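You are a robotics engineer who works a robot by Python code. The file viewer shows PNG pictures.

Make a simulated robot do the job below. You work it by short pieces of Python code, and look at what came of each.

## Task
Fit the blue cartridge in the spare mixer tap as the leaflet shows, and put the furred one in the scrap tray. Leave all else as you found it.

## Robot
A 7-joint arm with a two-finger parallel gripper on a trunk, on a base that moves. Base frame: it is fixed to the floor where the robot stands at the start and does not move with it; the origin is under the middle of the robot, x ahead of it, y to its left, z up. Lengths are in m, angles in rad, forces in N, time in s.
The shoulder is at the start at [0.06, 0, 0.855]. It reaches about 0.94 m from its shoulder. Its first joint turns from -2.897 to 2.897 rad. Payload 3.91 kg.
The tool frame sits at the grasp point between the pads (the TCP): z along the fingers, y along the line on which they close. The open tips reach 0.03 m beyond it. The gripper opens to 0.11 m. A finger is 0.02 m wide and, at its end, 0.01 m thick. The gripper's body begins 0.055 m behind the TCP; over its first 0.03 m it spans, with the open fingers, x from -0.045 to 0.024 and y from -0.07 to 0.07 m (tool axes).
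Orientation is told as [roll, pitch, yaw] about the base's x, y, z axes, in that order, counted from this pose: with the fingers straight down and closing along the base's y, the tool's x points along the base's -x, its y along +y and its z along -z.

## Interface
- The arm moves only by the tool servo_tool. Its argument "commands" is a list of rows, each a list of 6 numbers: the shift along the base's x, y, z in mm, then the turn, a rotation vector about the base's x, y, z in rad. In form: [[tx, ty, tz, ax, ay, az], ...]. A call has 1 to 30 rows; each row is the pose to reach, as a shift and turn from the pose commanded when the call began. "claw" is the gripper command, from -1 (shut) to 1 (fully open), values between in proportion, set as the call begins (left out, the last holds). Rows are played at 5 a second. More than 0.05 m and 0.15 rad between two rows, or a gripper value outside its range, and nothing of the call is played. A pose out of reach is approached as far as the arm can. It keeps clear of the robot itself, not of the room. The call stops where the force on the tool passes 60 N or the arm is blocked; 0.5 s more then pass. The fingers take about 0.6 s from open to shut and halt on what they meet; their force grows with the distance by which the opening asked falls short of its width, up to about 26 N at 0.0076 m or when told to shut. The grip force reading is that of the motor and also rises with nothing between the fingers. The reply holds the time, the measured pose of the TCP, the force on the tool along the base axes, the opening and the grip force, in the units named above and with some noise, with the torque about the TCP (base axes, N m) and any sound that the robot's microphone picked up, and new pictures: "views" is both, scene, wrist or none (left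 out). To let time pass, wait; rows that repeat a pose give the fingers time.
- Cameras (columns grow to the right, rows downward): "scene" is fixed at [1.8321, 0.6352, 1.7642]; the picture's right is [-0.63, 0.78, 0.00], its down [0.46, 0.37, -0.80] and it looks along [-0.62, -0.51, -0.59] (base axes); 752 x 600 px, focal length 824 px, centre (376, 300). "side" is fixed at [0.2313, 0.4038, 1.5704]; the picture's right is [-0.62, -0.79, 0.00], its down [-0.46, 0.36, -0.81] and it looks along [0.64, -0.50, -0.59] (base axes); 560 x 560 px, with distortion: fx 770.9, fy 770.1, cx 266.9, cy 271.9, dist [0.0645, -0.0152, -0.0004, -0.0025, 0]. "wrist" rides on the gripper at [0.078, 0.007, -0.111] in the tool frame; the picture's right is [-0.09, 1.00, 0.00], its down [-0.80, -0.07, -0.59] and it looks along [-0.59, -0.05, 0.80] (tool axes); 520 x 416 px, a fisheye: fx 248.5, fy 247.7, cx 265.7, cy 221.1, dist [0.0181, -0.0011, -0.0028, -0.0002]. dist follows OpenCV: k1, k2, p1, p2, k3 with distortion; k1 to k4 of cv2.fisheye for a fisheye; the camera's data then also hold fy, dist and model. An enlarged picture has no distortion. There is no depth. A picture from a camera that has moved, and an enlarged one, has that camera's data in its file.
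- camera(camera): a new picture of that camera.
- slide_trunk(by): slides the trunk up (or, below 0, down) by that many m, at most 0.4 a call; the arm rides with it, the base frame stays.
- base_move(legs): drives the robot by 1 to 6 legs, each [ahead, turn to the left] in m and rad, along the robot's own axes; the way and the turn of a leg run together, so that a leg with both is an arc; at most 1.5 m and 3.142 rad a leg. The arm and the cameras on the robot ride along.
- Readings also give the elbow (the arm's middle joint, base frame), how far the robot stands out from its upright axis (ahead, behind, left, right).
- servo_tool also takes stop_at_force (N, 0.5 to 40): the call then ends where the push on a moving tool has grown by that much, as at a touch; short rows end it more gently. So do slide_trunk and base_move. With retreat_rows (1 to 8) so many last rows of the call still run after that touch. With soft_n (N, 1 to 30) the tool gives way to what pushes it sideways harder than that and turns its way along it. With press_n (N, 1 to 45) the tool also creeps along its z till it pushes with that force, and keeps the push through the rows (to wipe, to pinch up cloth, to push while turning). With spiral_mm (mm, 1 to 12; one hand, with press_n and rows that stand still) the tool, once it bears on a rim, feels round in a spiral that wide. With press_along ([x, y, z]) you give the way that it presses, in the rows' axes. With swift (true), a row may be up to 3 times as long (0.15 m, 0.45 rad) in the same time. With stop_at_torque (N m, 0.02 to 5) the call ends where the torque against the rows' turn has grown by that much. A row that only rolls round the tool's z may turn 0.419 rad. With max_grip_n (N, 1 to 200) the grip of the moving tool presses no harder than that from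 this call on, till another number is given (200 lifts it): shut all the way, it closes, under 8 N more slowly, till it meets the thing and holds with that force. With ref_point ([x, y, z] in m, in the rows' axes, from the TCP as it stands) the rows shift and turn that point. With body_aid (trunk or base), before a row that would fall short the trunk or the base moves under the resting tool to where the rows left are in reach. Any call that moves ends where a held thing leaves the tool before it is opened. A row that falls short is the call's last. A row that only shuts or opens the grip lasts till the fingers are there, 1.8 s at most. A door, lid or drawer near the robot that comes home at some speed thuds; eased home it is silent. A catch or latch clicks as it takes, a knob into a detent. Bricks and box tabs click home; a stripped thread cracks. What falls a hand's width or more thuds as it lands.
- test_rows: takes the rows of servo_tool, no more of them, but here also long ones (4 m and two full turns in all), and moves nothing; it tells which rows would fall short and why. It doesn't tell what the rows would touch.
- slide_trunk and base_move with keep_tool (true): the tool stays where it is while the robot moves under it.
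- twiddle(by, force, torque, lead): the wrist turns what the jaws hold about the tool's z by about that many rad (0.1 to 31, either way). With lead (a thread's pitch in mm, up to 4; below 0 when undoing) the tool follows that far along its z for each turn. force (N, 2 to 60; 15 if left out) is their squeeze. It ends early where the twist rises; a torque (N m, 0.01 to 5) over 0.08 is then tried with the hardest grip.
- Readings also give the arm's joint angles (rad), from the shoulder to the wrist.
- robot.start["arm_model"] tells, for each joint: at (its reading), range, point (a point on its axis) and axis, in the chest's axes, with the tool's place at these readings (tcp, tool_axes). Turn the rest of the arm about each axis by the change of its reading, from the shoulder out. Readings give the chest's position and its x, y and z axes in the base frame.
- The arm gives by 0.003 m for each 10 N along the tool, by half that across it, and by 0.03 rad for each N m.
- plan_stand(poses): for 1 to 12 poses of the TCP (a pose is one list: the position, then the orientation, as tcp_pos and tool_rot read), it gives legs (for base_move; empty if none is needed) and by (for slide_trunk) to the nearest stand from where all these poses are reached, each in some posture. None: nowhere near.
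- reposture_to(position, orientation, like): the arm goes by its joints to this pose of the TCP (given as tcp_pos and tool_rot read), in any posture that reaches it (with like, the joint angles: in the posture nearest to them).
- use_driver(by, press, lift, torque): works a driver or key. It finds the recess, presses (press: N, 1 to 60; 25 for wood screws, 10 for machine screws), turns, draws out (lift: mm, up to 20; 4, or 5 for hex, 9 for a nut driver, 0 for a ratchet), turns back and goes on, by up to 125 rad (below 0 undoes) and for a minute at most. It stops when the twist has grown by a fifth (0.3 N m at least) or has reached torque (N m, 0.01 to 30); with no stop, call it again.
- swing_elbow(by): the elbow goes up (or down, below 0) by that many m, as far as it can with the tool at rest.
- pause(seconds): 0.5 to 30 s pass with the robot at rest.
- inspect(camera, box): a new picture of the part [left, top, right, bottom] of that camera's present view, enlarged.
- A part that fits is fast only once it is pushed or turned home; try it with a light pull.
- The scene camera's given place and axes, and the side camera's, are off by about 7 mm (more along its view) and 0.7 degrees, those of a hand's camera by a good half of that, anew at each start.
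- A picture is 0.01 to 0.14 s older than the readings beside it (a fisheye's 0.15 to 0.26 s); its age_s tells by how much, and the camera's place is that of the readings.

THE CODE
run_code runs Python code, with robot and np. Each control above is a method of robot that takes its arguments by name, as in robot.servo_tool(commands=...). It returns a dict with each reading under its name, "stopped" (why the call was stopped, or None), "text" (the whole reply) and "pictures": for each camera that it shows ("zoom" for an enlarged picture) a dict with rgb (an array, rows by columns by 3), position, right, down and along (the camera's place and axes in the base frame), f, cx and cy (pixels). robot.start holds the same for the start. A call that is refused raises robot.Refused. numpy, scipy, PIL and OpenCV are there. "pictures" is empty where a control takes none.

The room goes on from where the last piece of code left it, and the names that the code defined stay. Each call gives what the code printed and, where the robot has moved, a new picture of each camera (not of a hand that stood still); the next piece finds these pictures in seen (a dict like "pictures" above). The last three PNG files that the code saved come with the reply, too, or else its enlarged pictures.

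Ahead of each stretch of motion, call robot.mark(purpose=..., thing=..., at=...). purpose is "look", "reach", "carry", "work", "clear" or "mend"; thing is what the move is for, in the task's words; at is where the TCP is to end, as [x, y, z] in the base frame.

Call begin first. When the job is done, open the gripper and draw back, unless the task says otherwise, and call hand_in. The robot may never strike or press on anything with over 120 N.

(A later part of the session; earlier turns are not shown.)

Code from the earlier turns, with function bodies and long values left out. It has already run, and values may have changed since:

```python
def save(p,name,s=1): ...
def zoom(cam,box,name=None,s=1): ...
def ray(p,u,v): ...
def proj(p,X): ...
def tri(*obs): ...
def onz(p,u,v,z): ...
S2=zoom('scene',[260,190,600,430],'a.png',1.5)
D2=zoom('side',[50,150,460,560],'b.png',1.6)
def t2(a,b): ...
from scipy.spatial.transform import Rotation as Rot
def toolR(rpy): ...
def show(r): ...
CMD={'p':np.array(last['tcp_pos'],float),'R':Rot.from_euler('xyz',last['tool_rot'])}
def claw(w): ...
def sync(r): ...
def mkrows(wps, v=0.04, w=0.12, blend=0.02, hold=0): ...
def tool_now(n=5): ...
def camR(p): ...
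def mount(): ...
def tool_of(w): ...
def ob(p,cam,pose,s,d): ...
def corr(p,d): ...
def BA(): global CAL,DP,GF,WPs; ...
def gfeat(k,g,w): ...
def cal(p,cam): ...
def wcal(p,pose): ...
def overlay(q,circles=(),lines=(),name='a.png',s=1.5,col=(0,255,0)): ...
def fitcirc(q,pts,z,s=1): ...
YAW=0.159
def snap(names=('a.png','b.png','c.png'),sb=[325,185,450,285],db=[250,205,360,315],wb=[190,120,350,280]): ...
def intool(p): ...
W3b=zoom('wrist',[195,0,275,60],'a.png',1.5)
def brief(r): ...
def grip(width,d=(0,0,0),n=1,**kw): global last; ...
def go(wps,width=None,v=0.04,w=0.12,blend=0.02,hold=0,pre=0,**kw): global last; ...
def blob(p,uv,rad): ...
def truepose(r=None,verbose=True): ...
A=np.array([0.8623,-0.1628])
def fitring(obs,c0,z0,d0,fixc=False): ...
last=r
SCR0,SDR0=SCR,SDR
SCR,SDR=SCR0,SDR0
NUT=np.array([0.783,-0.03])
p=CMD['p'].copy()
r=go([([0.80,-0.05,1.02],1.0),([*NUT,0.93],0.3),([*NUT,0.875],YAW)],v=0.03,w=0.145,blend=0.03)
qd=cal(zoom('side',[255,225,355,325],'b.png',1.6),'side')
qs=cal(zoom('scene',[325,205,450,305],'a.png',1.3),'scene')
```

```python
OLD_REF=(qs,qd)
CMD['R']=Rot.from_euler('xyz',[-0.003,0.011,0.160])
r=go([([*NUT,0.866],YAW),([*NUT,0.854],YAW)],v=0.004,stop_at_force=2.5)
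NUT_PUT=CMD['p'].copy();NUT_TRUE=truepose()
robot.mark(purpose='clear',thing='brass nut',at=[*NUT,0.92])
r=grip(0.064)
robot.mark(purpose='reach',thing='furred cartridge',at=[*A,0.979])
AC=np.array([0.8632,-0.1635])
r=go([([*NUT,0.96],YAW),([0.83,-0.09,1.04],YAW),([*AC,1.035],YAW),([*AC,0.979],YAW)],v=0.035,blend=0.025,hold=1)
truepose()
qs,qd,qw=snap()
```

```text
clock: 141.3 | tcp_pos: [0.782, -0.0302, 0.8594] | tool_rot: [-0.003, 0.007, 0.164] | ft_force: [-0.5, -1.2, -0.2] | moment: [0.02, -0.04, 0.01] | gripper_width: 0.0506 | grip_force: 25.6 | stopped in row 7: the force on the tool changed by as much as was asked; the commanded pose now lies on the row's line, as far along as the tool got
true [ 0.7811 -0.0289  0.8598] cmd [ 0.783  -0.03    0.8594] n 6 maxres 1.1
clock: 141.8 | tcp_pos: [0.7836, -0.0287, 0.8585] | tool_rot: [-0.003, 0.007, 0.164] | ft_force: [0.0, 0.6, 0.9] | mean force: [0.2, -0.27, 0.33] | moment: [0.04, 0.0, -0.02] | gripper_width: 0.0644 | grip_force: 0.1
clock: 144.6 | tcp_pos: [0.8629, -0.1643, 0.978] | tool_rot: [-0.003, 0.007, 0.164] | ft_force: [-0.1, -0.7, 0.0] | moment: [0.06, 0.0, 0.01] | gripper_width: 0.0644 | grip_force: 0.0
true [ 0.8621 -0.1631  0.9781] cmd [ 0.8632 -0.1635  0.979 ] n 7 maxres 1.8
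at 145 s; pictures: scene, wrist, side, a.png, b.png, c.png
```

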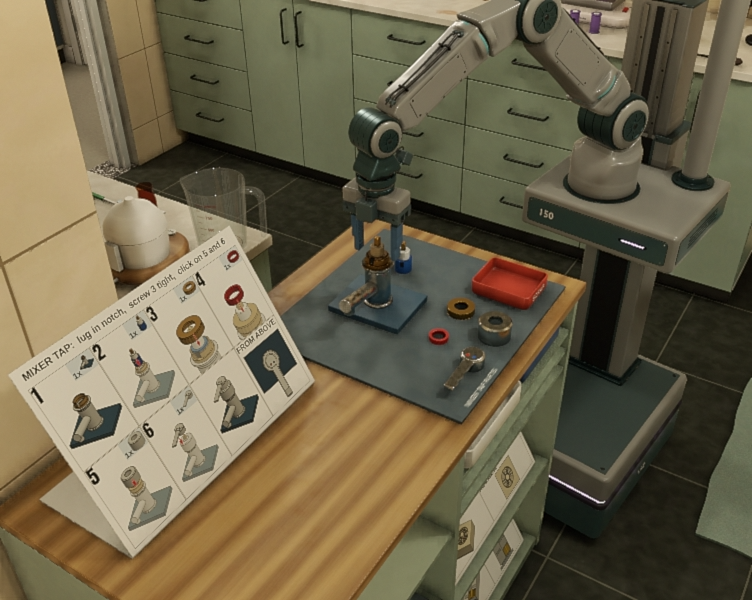

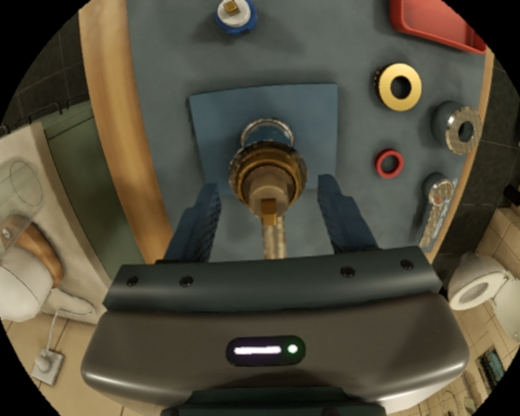

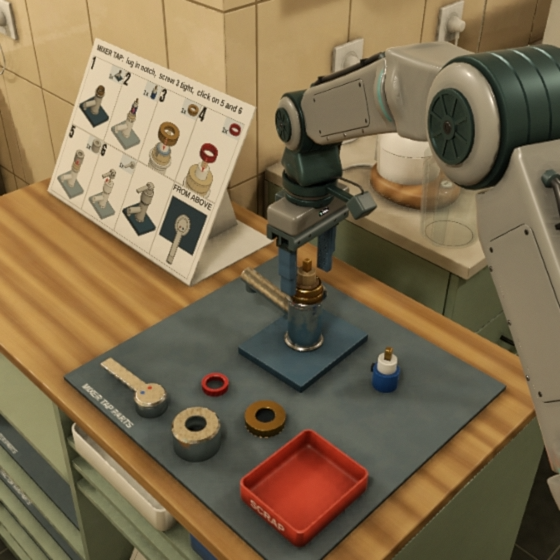

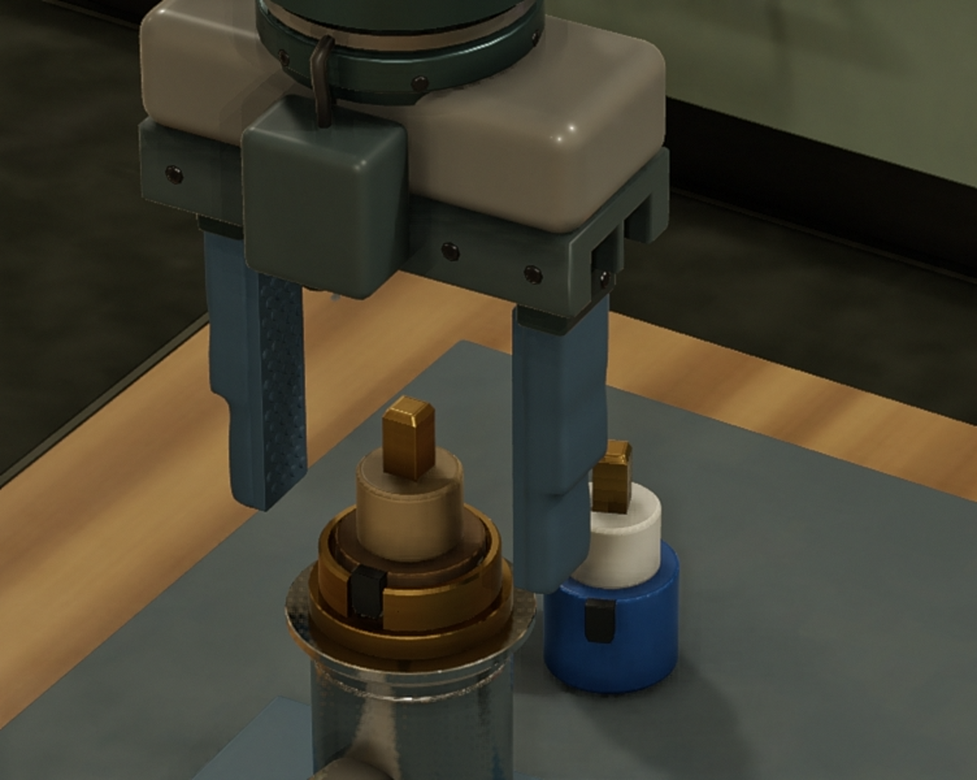

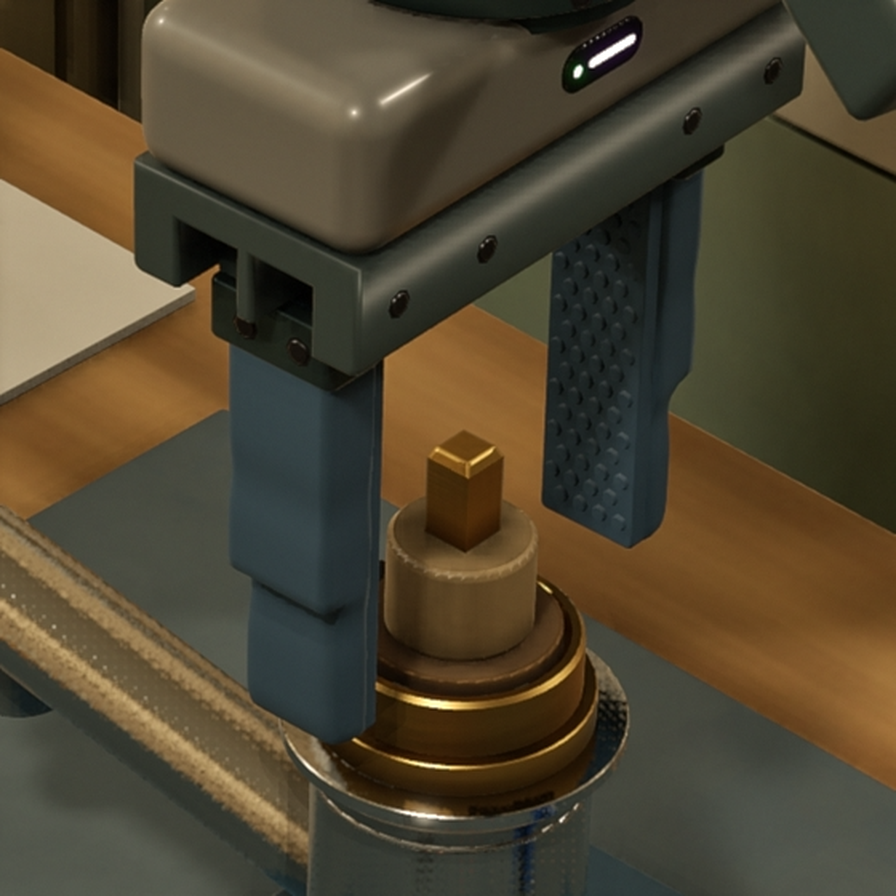

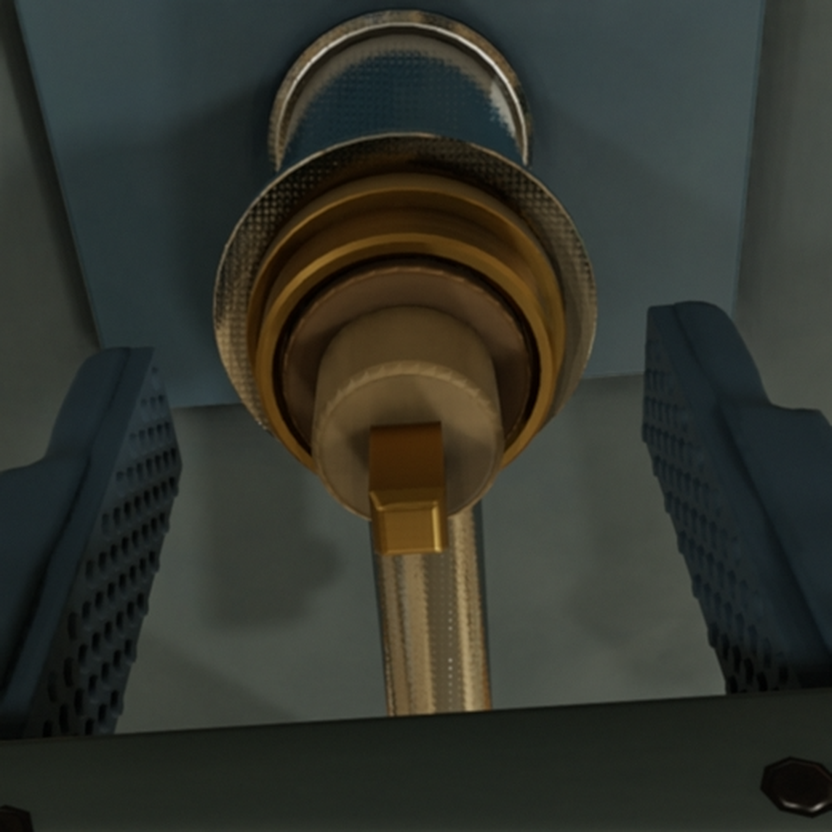

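```python
qt=intool(qw)
print('neck',fitcirc(qt,[(408,362),(503,448),(313,450),(340,388),(475,388),(480,497),(340,500)],0.9637-0.9781,1.6))
OLD_W=qt
r=grip(0,d=(0,0,0.3),n=5)
OLD_GRIP=truepose()
robot.mark(purpose='work',thing='furred cartridge',at=[*A,1.02])
r=go([(CMD['p']+[0,0,0.012],YAW)],v=0.003)
qs,qd,qw=snap()
```

```text
neck (array([-0.0004,  0.0003]), np.float64(0.024124885957257404), np.float64(0.0001076517874122171))
clock: 146.2 | tcp_pos: [0.8626, -0.1634, 0.978] | tool_rot: [0.004, -0.001, 0.165] | ft_force: [-0.2, 0.5, 0.4] | mean force: [-0.1, 0.38, -0.02] | moment: [0.02, -0.02, 0.03] | gripper_width: 0.0235 | grip_force: 25.5
true [ 0.8614 -0.163   0.9781] cmd [ 0.8632 -0.1635  0.9793] n 7 maxres 2.0
clock: 148.0 | tcp_pos: [0.8618, -0.1626, 0.991] | tool_rot: [0.004, -0.001, 0.165] | ft_force: [-1.0, -0.1, -0.5] | moment: [-0.02, 0.05, 0.02] | gripper_width: 0.0235 | grip_force: 26.0
at 148 s; pictures: scene, wrist, side, a.png, b.png, c.png
```

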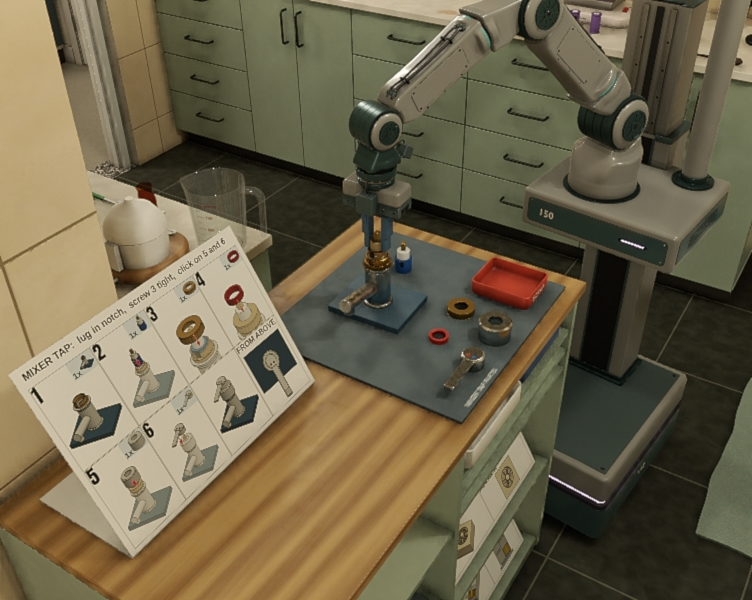

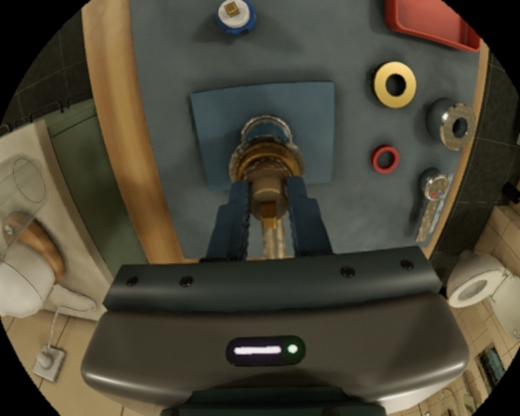

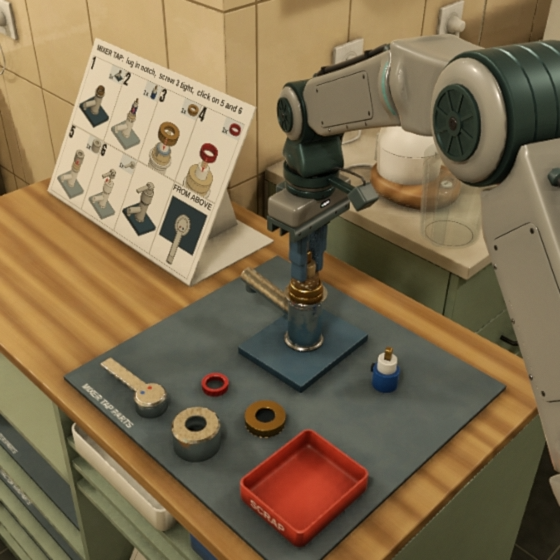

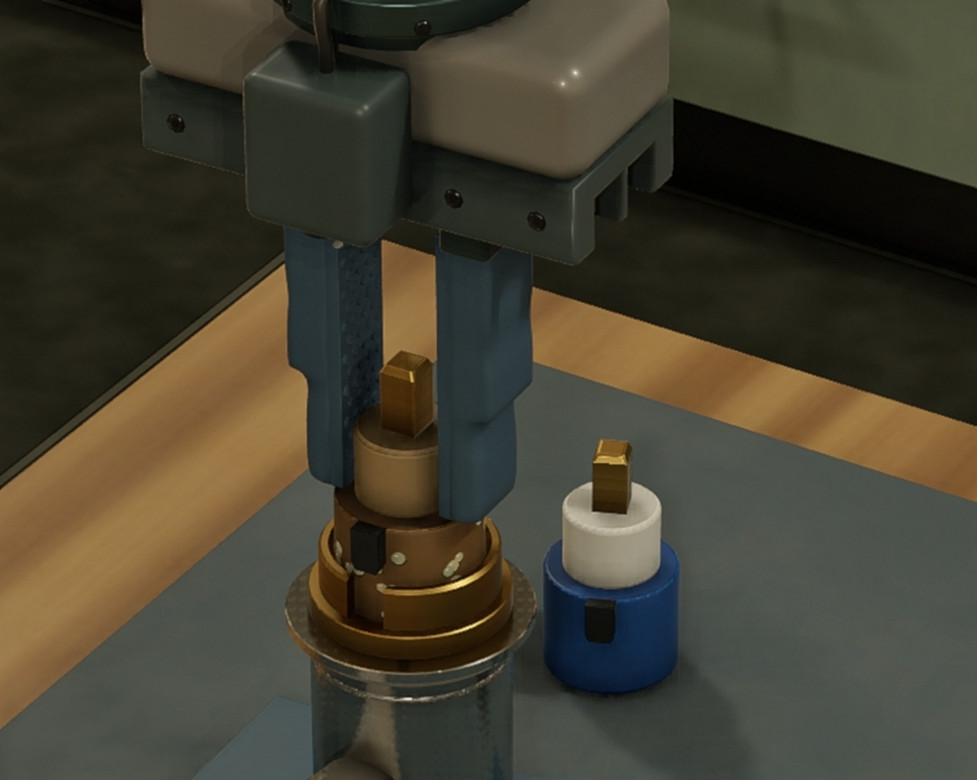

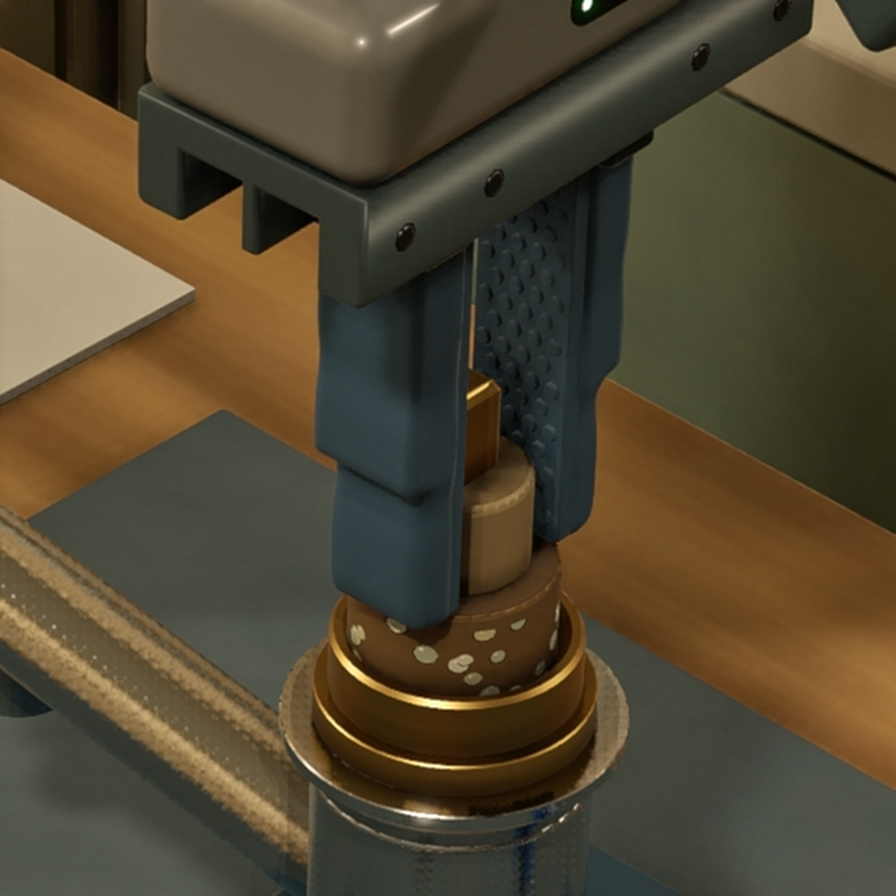

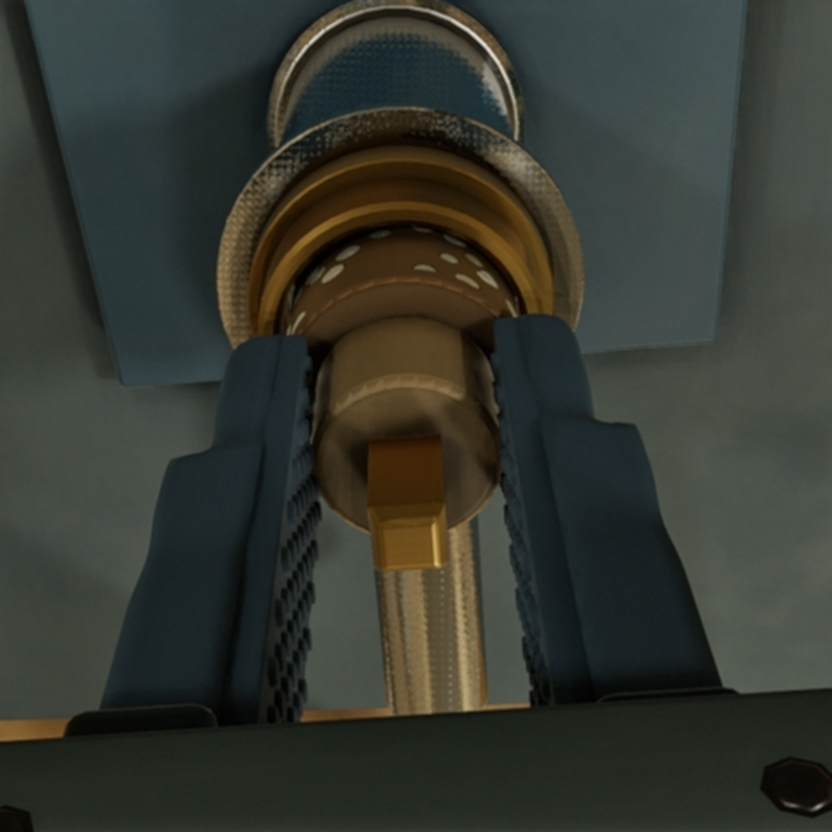

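```python
OLD_HELD=(qs,qd,intool(qw))
S2c=cal(S2,'scene');D2c=cal(D2,'side')
cs=[tri((S2c,a[0]/1.5,a[1]/1.5),(D2c,b[0]/1.6,b[1]/1.6))[0] for a,b in (((706,350),(563,614)),((888,414),(417,730)),((954,332),(543,838)),((776,278),(693,707)))]
TR=np.mean(cs,0)[:2];print(TR,cs)
robot.mark(purpose='carry',thing='furred cartridge',at=[*TR,0.893])
p=CMD['p'].copy()
r=go([([p[0],p[1],1.045],YAW),([0.72,-0.04,1.02],YAW),([*TR,0.97],YAW),([*TR,0.905],YAW)],v=0.03,blend=0.025)
r=go([([*TR,0.885],YAW)],v=0.004,stop_at_force=2.5)
qd=cal(zoom('side',[255,225,355,325],'b.png',1.6),'side');qs=cal(zoom('scene',[325,205,450,305],'a.png',1.3),'scene')
zoom('scene',[450,225,575,325],'c.png',1.3)
```

```text
[0.6644 0.0045] [array([ 0.7169, -0.0463,  0.8579]), array([0.7033, 0.0659, 0.8559]), array([0.612 , 0.0562, 0.8574]), array([ 0.6255, -0.0578,  0.8563])]
clock: 151.4 | tcp_pos: [0.6635, 0.0052, 0.9045] | tool_rot: [0.004, -0.001, 0.165] | ft_force: [-0.5, 0.0, -0.2] | moment: [0.0, 0.03, 0.04] | gripper_width: 0.0235 | grip_force: 26.1
clock: 153.1 | tcp_pos: [0.6634, 0.0055, 0.8921] | tool_rot: [0.003, -0.003, 0.165] | ft_force: [0.5, -0.5, 1.3] | moment: [-0.02, 0.0, -0.01] | gripper_width: 0.0235 | grip_force: 25.6 | stopped in row 6: the force on the tool changed by as much as was asked; the commanded pose now lies on the row's line, as far along as the tool got
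at 153 s; pictures: scene, wrist, side, b.png, a.png, c.png
```

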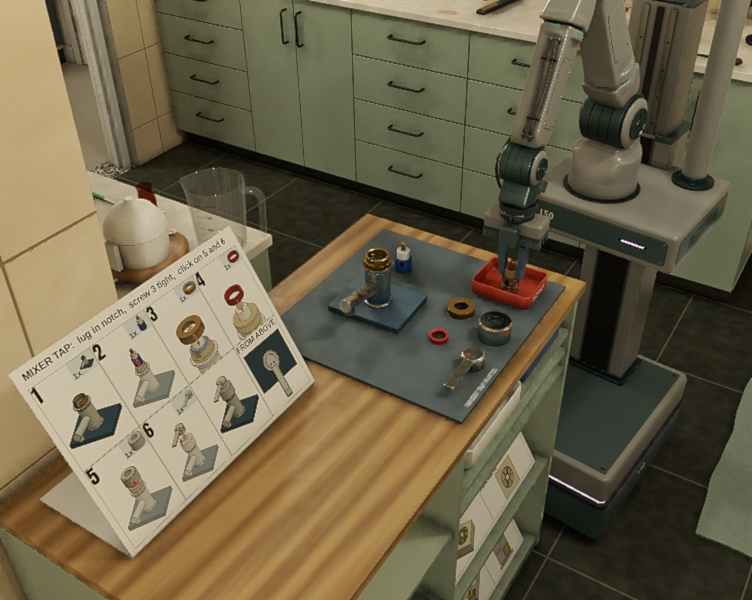

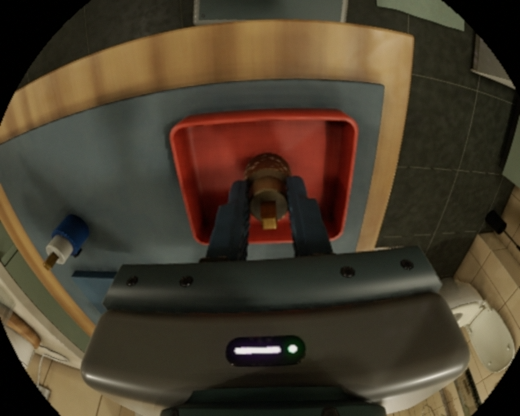

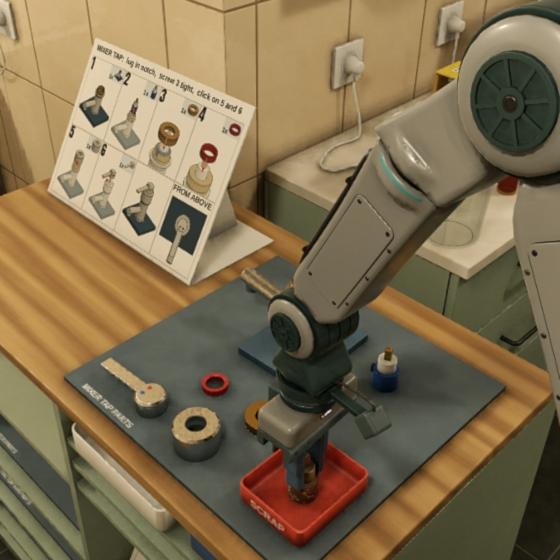

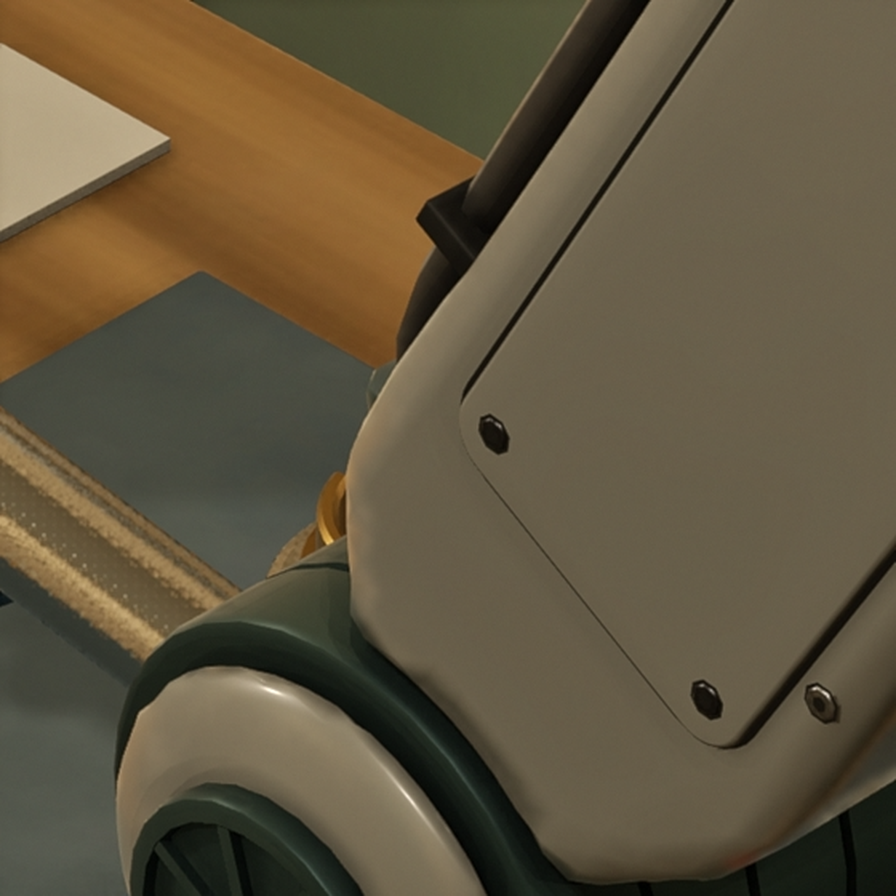

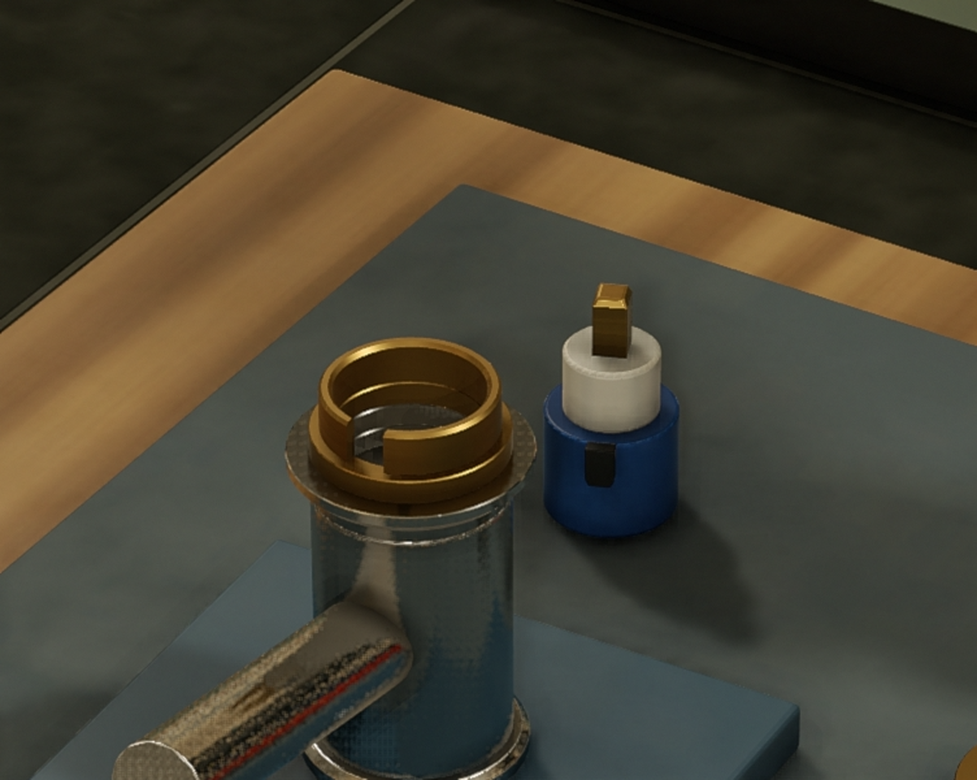

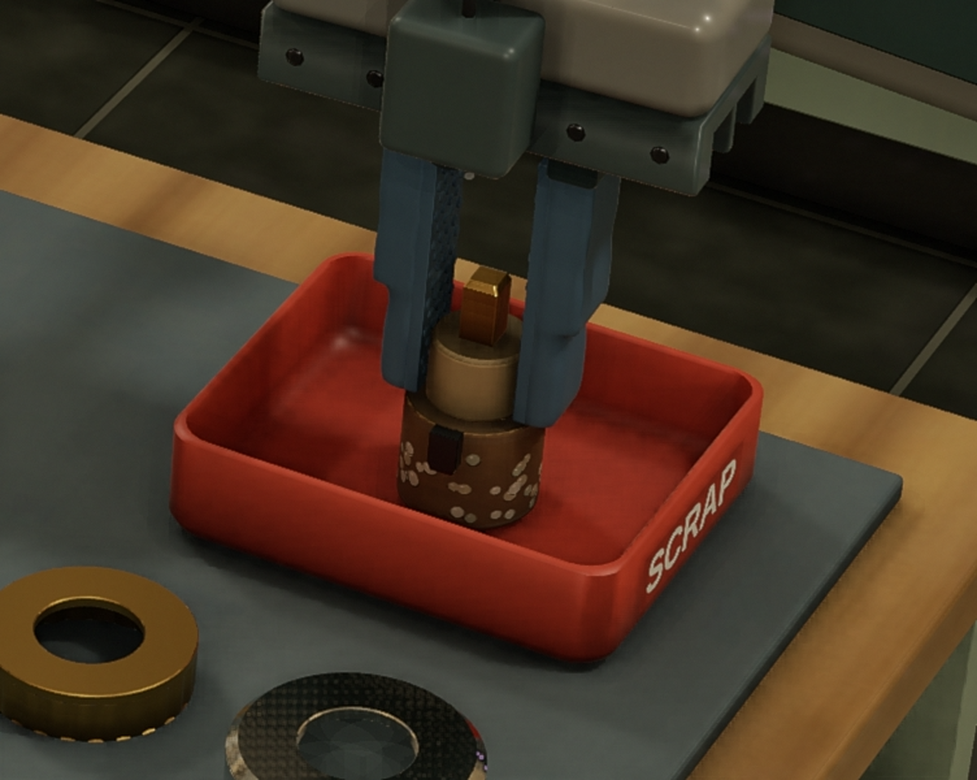

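```python
q3=wcal(W3b,3)
P=np.array([onz(q3,u/1.5,v/1.5,0.8905) for u,v in [(383,100),(430,226),(351,277),(304,159)]]);print(P,P.mean(0))
d=P[1]-P[0]+P[2]-P[3];print('stem yaw',np.arctan2(d[1],d[0]));d=P[1]-P[2]+P[0]-P[3];print(np.arctan2(-d[0],d[1]))
L=np.array([onz(q3,u/1.5,v/1.5,0.856) for u,v in [(457,484),(511,448),(526,488),(473,522)]]);print(L)
d=L.mean(0)-P.mean(0);print('lug yaw',np.arctan2(d[1],d[0]),np.hypot(*d[:2]))
qdn=cal(zoom('side',[355,335,415,400],'a.png',1.5),'side');qsn=cal(zoom('scene',[375,232,435,280],'b.png',1.3),'scene')
# old lug and notch, from the scene camera
def azim(q,u,v,c,rad):
    o,d=ray(q,u,v);f=o[:2]-c;a=d[:2]@d[:2];b=2*f@d[:2];t=(-b-np.sqrt(b*b-4*a*(f@f-rad*rad)))/(2*a);X=o+t*d
    return np.arctan2(X[1]-c[1],X[0]-c[0]).round(3),X[2].round(4)
print('notch edges',azim(qs,348/1.3,425/1.3,A,0.021),azim(qs,384/1.3,440/1.3,A,0.021))
print('old lug',azim(OLD_REF[0],364/1.3,441/1.3,A,0.0215))
print('new lug',azim(qs,599/1.3,468/1.3,np.array([0.7354,-0.2001]),0.0215))
qo=OLD_HELD[2]
Po=np.array([onz(qo,u/1.6,v/1.6,0.9795-0.9781) for u,v in [(369,507),(445,503),(448,564),(376,568)]]);print(Po,Po.mean(0))
d=Po[1]-Po[0]+Po[2]-Po[3];print('old stem yaw in hand',np.arctan2(-d[0],d[1]))
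```

```text
[[ 0.7297 -0.1987  0.8905]
 [ 0.7376 -0.1944  0.8905]
 [ 0.7416 -0.2023  0.8905]
 [ 0.734  -0.2064  0.8905]] [ 0.7357 -0.2005  0.8905]
stem yaw 0.49763398309219703
0.48654408957670575
[[ 0.7519 -0.1957  0.856 ]
 [ 0.7482 -0.1892  0.856 ]
 [ 0.7516 -0.1873  0.856 ]
 [ 0.7552 -0.1938  0.856 ]]
lug yaw 0.5099892286215889 0.018350463402444523
notch edges (np.float64(-0.066), np.float64(0.9441)) (np.float64(0.394), np.float64(0.943))
old lug (np.float64(0.166), np.float64(0.9418))
new lug (np.float64(0.493), np.float64(0.8529))
[[-0.0027 -0.0043  0.0014]
 [-0.0025  0.0045  0.0014]
 [ 0.0064  0.0043  0.0014]
 [ 0.0063 -0.0043  0.0014]] [0.0019 0.0001 0.0014]
old stem yaw in hand -0.02156441396410786
at 153 s; pictures: a.png, b.png
```

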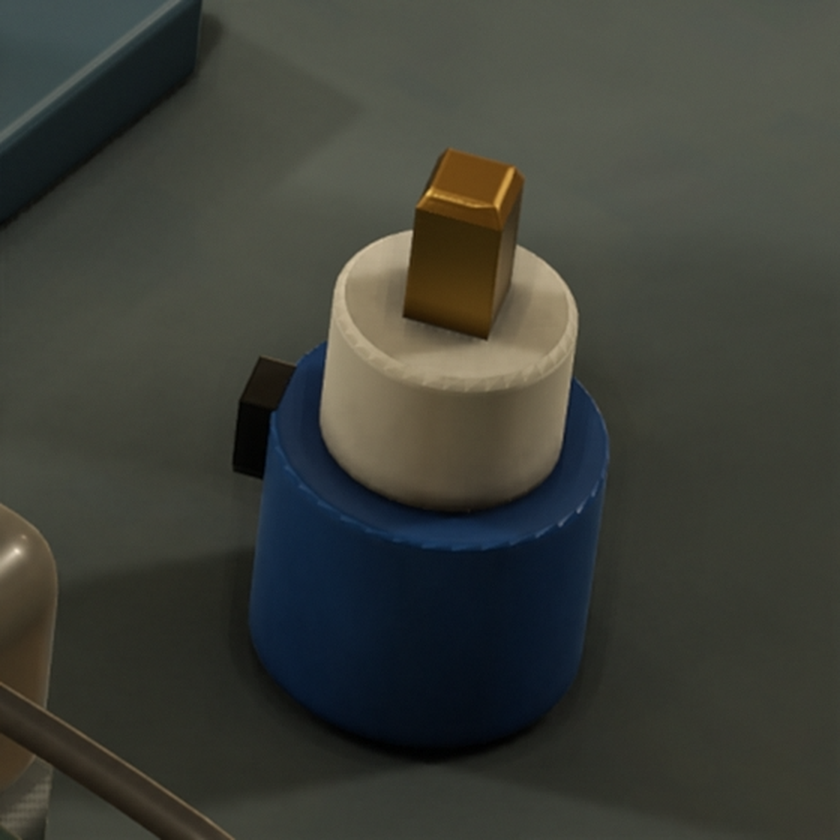

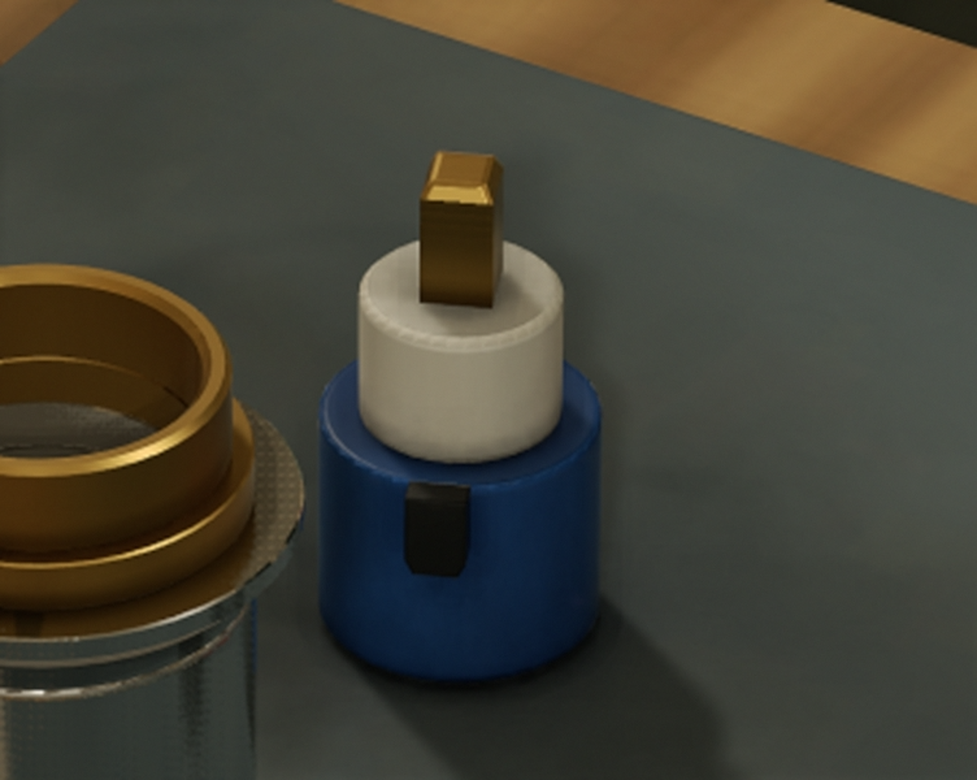

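```python
NC=np.array([0.7355,-0.2002]);NY=0.495
robot.mark(purpose='clear',thing='furred cartridge',at=[*TR,0.96])
r=grip(0.048)
robot.mark(purpose='reach',thing='blue cartridge',at=[*NC,0.889])
c=NC+[0.001,-0.0007]
r=go([([*TR,0.965],YAW),([0.72,-0.16,0.965],NY-0.05),([*c,0.95],NY),([*c,0.890],NY)],v=0.035,blend=0.025,hold=2)
truepose()
qs,qd,qw=snap(sb=[345,190,470,290],db=[335,290,445,400])
```

```text
clock: 153.7 | tcp_pos: [0.6634, 0.0055, 0.892] | tool_rot: [0.003, -0.003, 0.165] | ft_force: [0.2, -0.1, 0.5] | mean force: [0.09, 0.35, 0.22] | moment: [-0.03, 0.03, 0.05] | gripper_width: 0.0475 | grip_force: 0.1
clock: 156.6 | tcp_pos: [0.7358, -0.2003, 0.8909] | tool_rot: [-0.002, -0.002, 0.499] | ft_force: [0.3, 0.9, 0.3] | mean force: [-0.02, 0.28, -0.89] | moment: [-0.04, -0.03, -0.02] | gripper_width: 0.0475 | grip_force: 0.1
true [ 0.7348 -0.1989  0.8909] cmd [ 0.7365 -0.2009  0.89  ] n 7 maxres 25.7
at 157 s; pictures: scene, wrist, side, a.png, b.png, c.png
```

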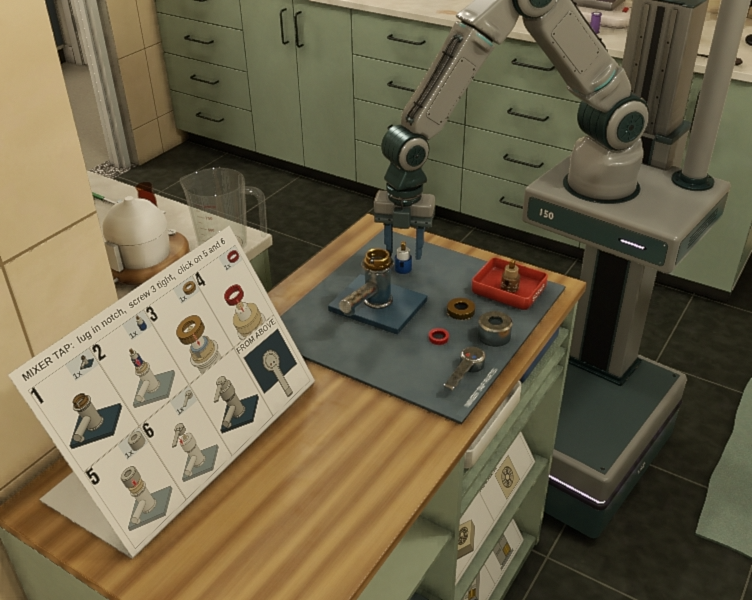

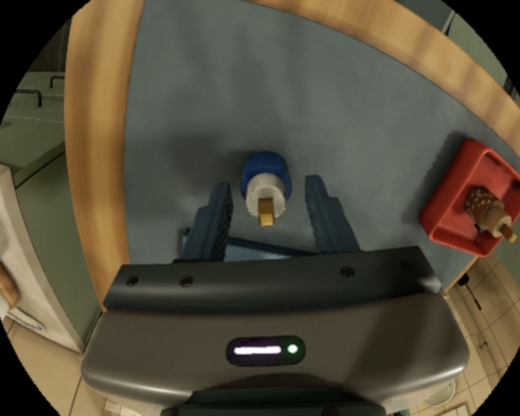

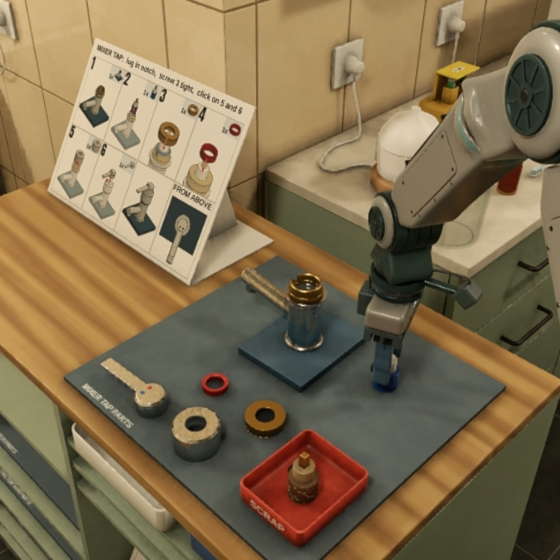

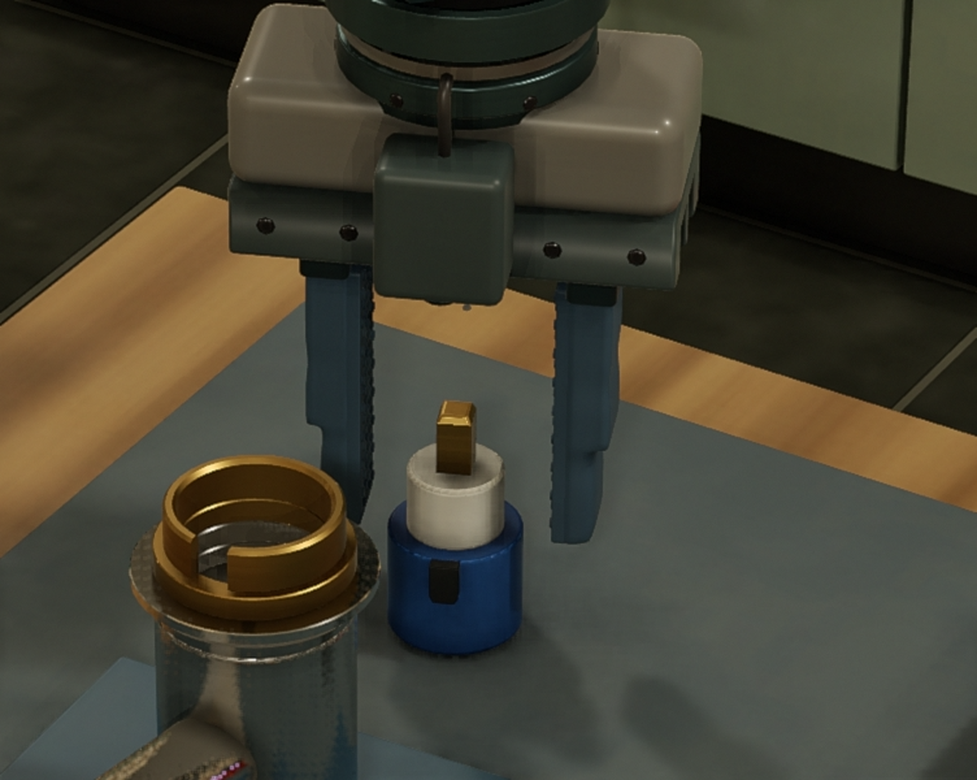

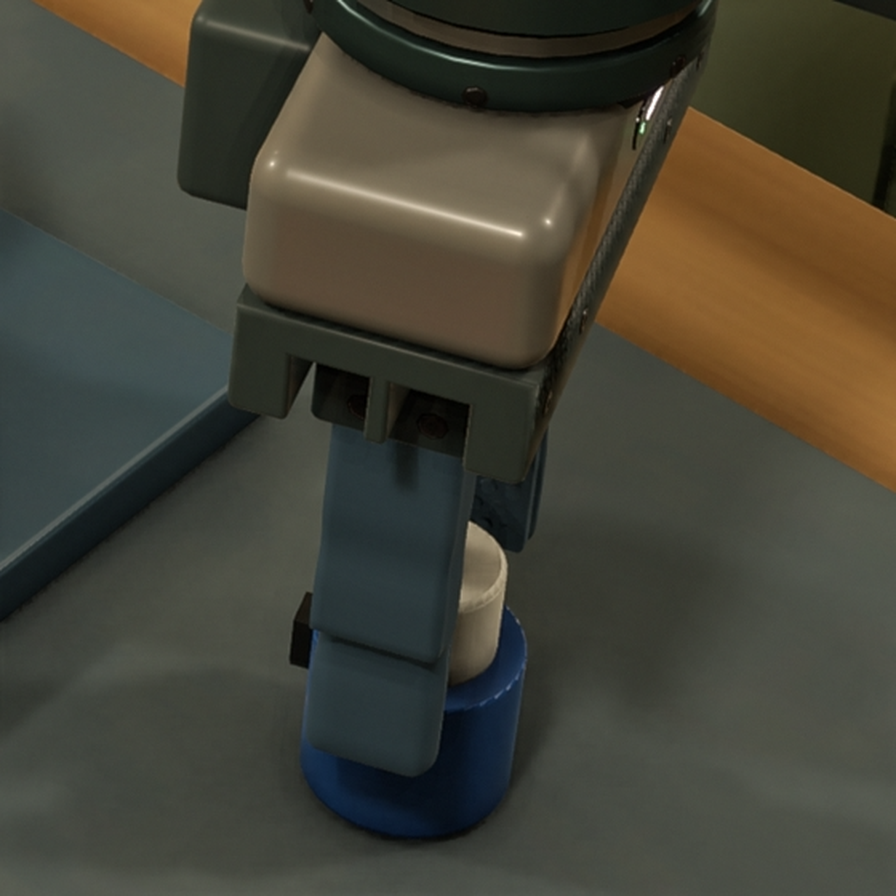

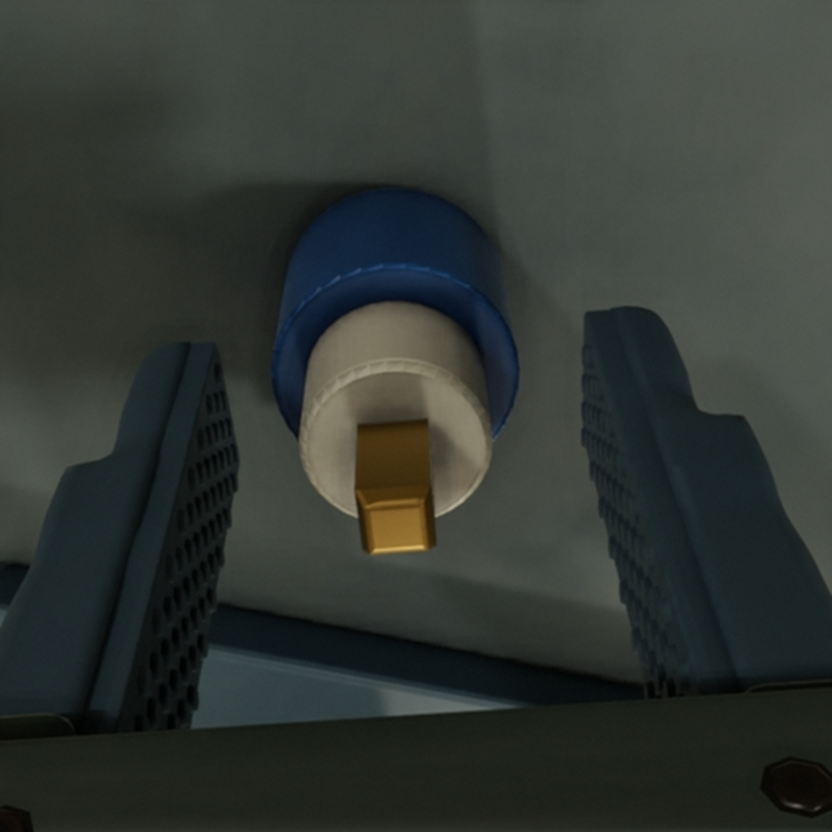

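```python
qt=intool(qw)
c=fitcirc(qt,[(396,359),(493,445),(300,445),(328,385),(463,383),(470,494),(328,497)],0.8745-0.8905,1.6);print('neck',c)
d=Rot.from_euler('z',NY).apply([c[0][0]-0.0000,c[0][1],0])*1000;d[2]=-1.0;print(d)
r=grip(0,d=d,n=5)
NEW_GRIP=truepose()
qt=intool(zoom('wrist',[190,120,350,280],'c.png',1.6))
robot.mark(purpose='carry',thing='blue cartridge',at=[*A,0.978])
p=CMD['p'].copy();AC=np.array([0.8636,-0.1633])
r=go([([p[0],p[1],0.99],NY-0.1),([0.80,-0.18,1.035],YAW+0.08),([*AC,1.035],YAW),([*AC,1.014],YAW)],v=0.03,blend=0.03,hold=2)
truepose()
qs,qd,qw=snap()
```

```text
neck (array([ 0.    , -0.0012]), np.float64(0.02460298329138108), np.float64(9.442737226675102e-05))
[ 0.5881 -1.0025 -1.    ]
clock: 157.7 | tcp_pos: [0.7371, -0.1999, 0.8904] | tool_rot: [-0.002, -0.002, 0.499] | ft_force: [-0.3, -0.3, -0.5] | mean force: [-0.12, -0.14, 0.37] | moment: [-0.02, -0.01, 0.01] | gripper_width: 0.0238 | grip_force: 25.7
true [ 0.7362 -0.1999  0.8916] cmd [ 0.7371 -0.2019  0.889 ] n 7 maxres 18.5
clock: 160.4 | tcp_pos: [0.8618, -0.1618, 1.0146] | tool_rot: [-0.005, 0.002, 0.167] | ft_force: [0.8, -0.1, -0.3] | mean force: [-0.15, 0.05, -0.4] | moment: [-0.02, -0.04, -0.02] | gripper_width: 0.0238 | grip_force: 26.0
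true [ 0.8615 -0.1617  1.015 ] cmd [ 0.8636 -0.1633  1.014 ] n 7 maxres 1.5
at 160 s; pictures: scene, wrist, side, a.png, b.png, c.png
```

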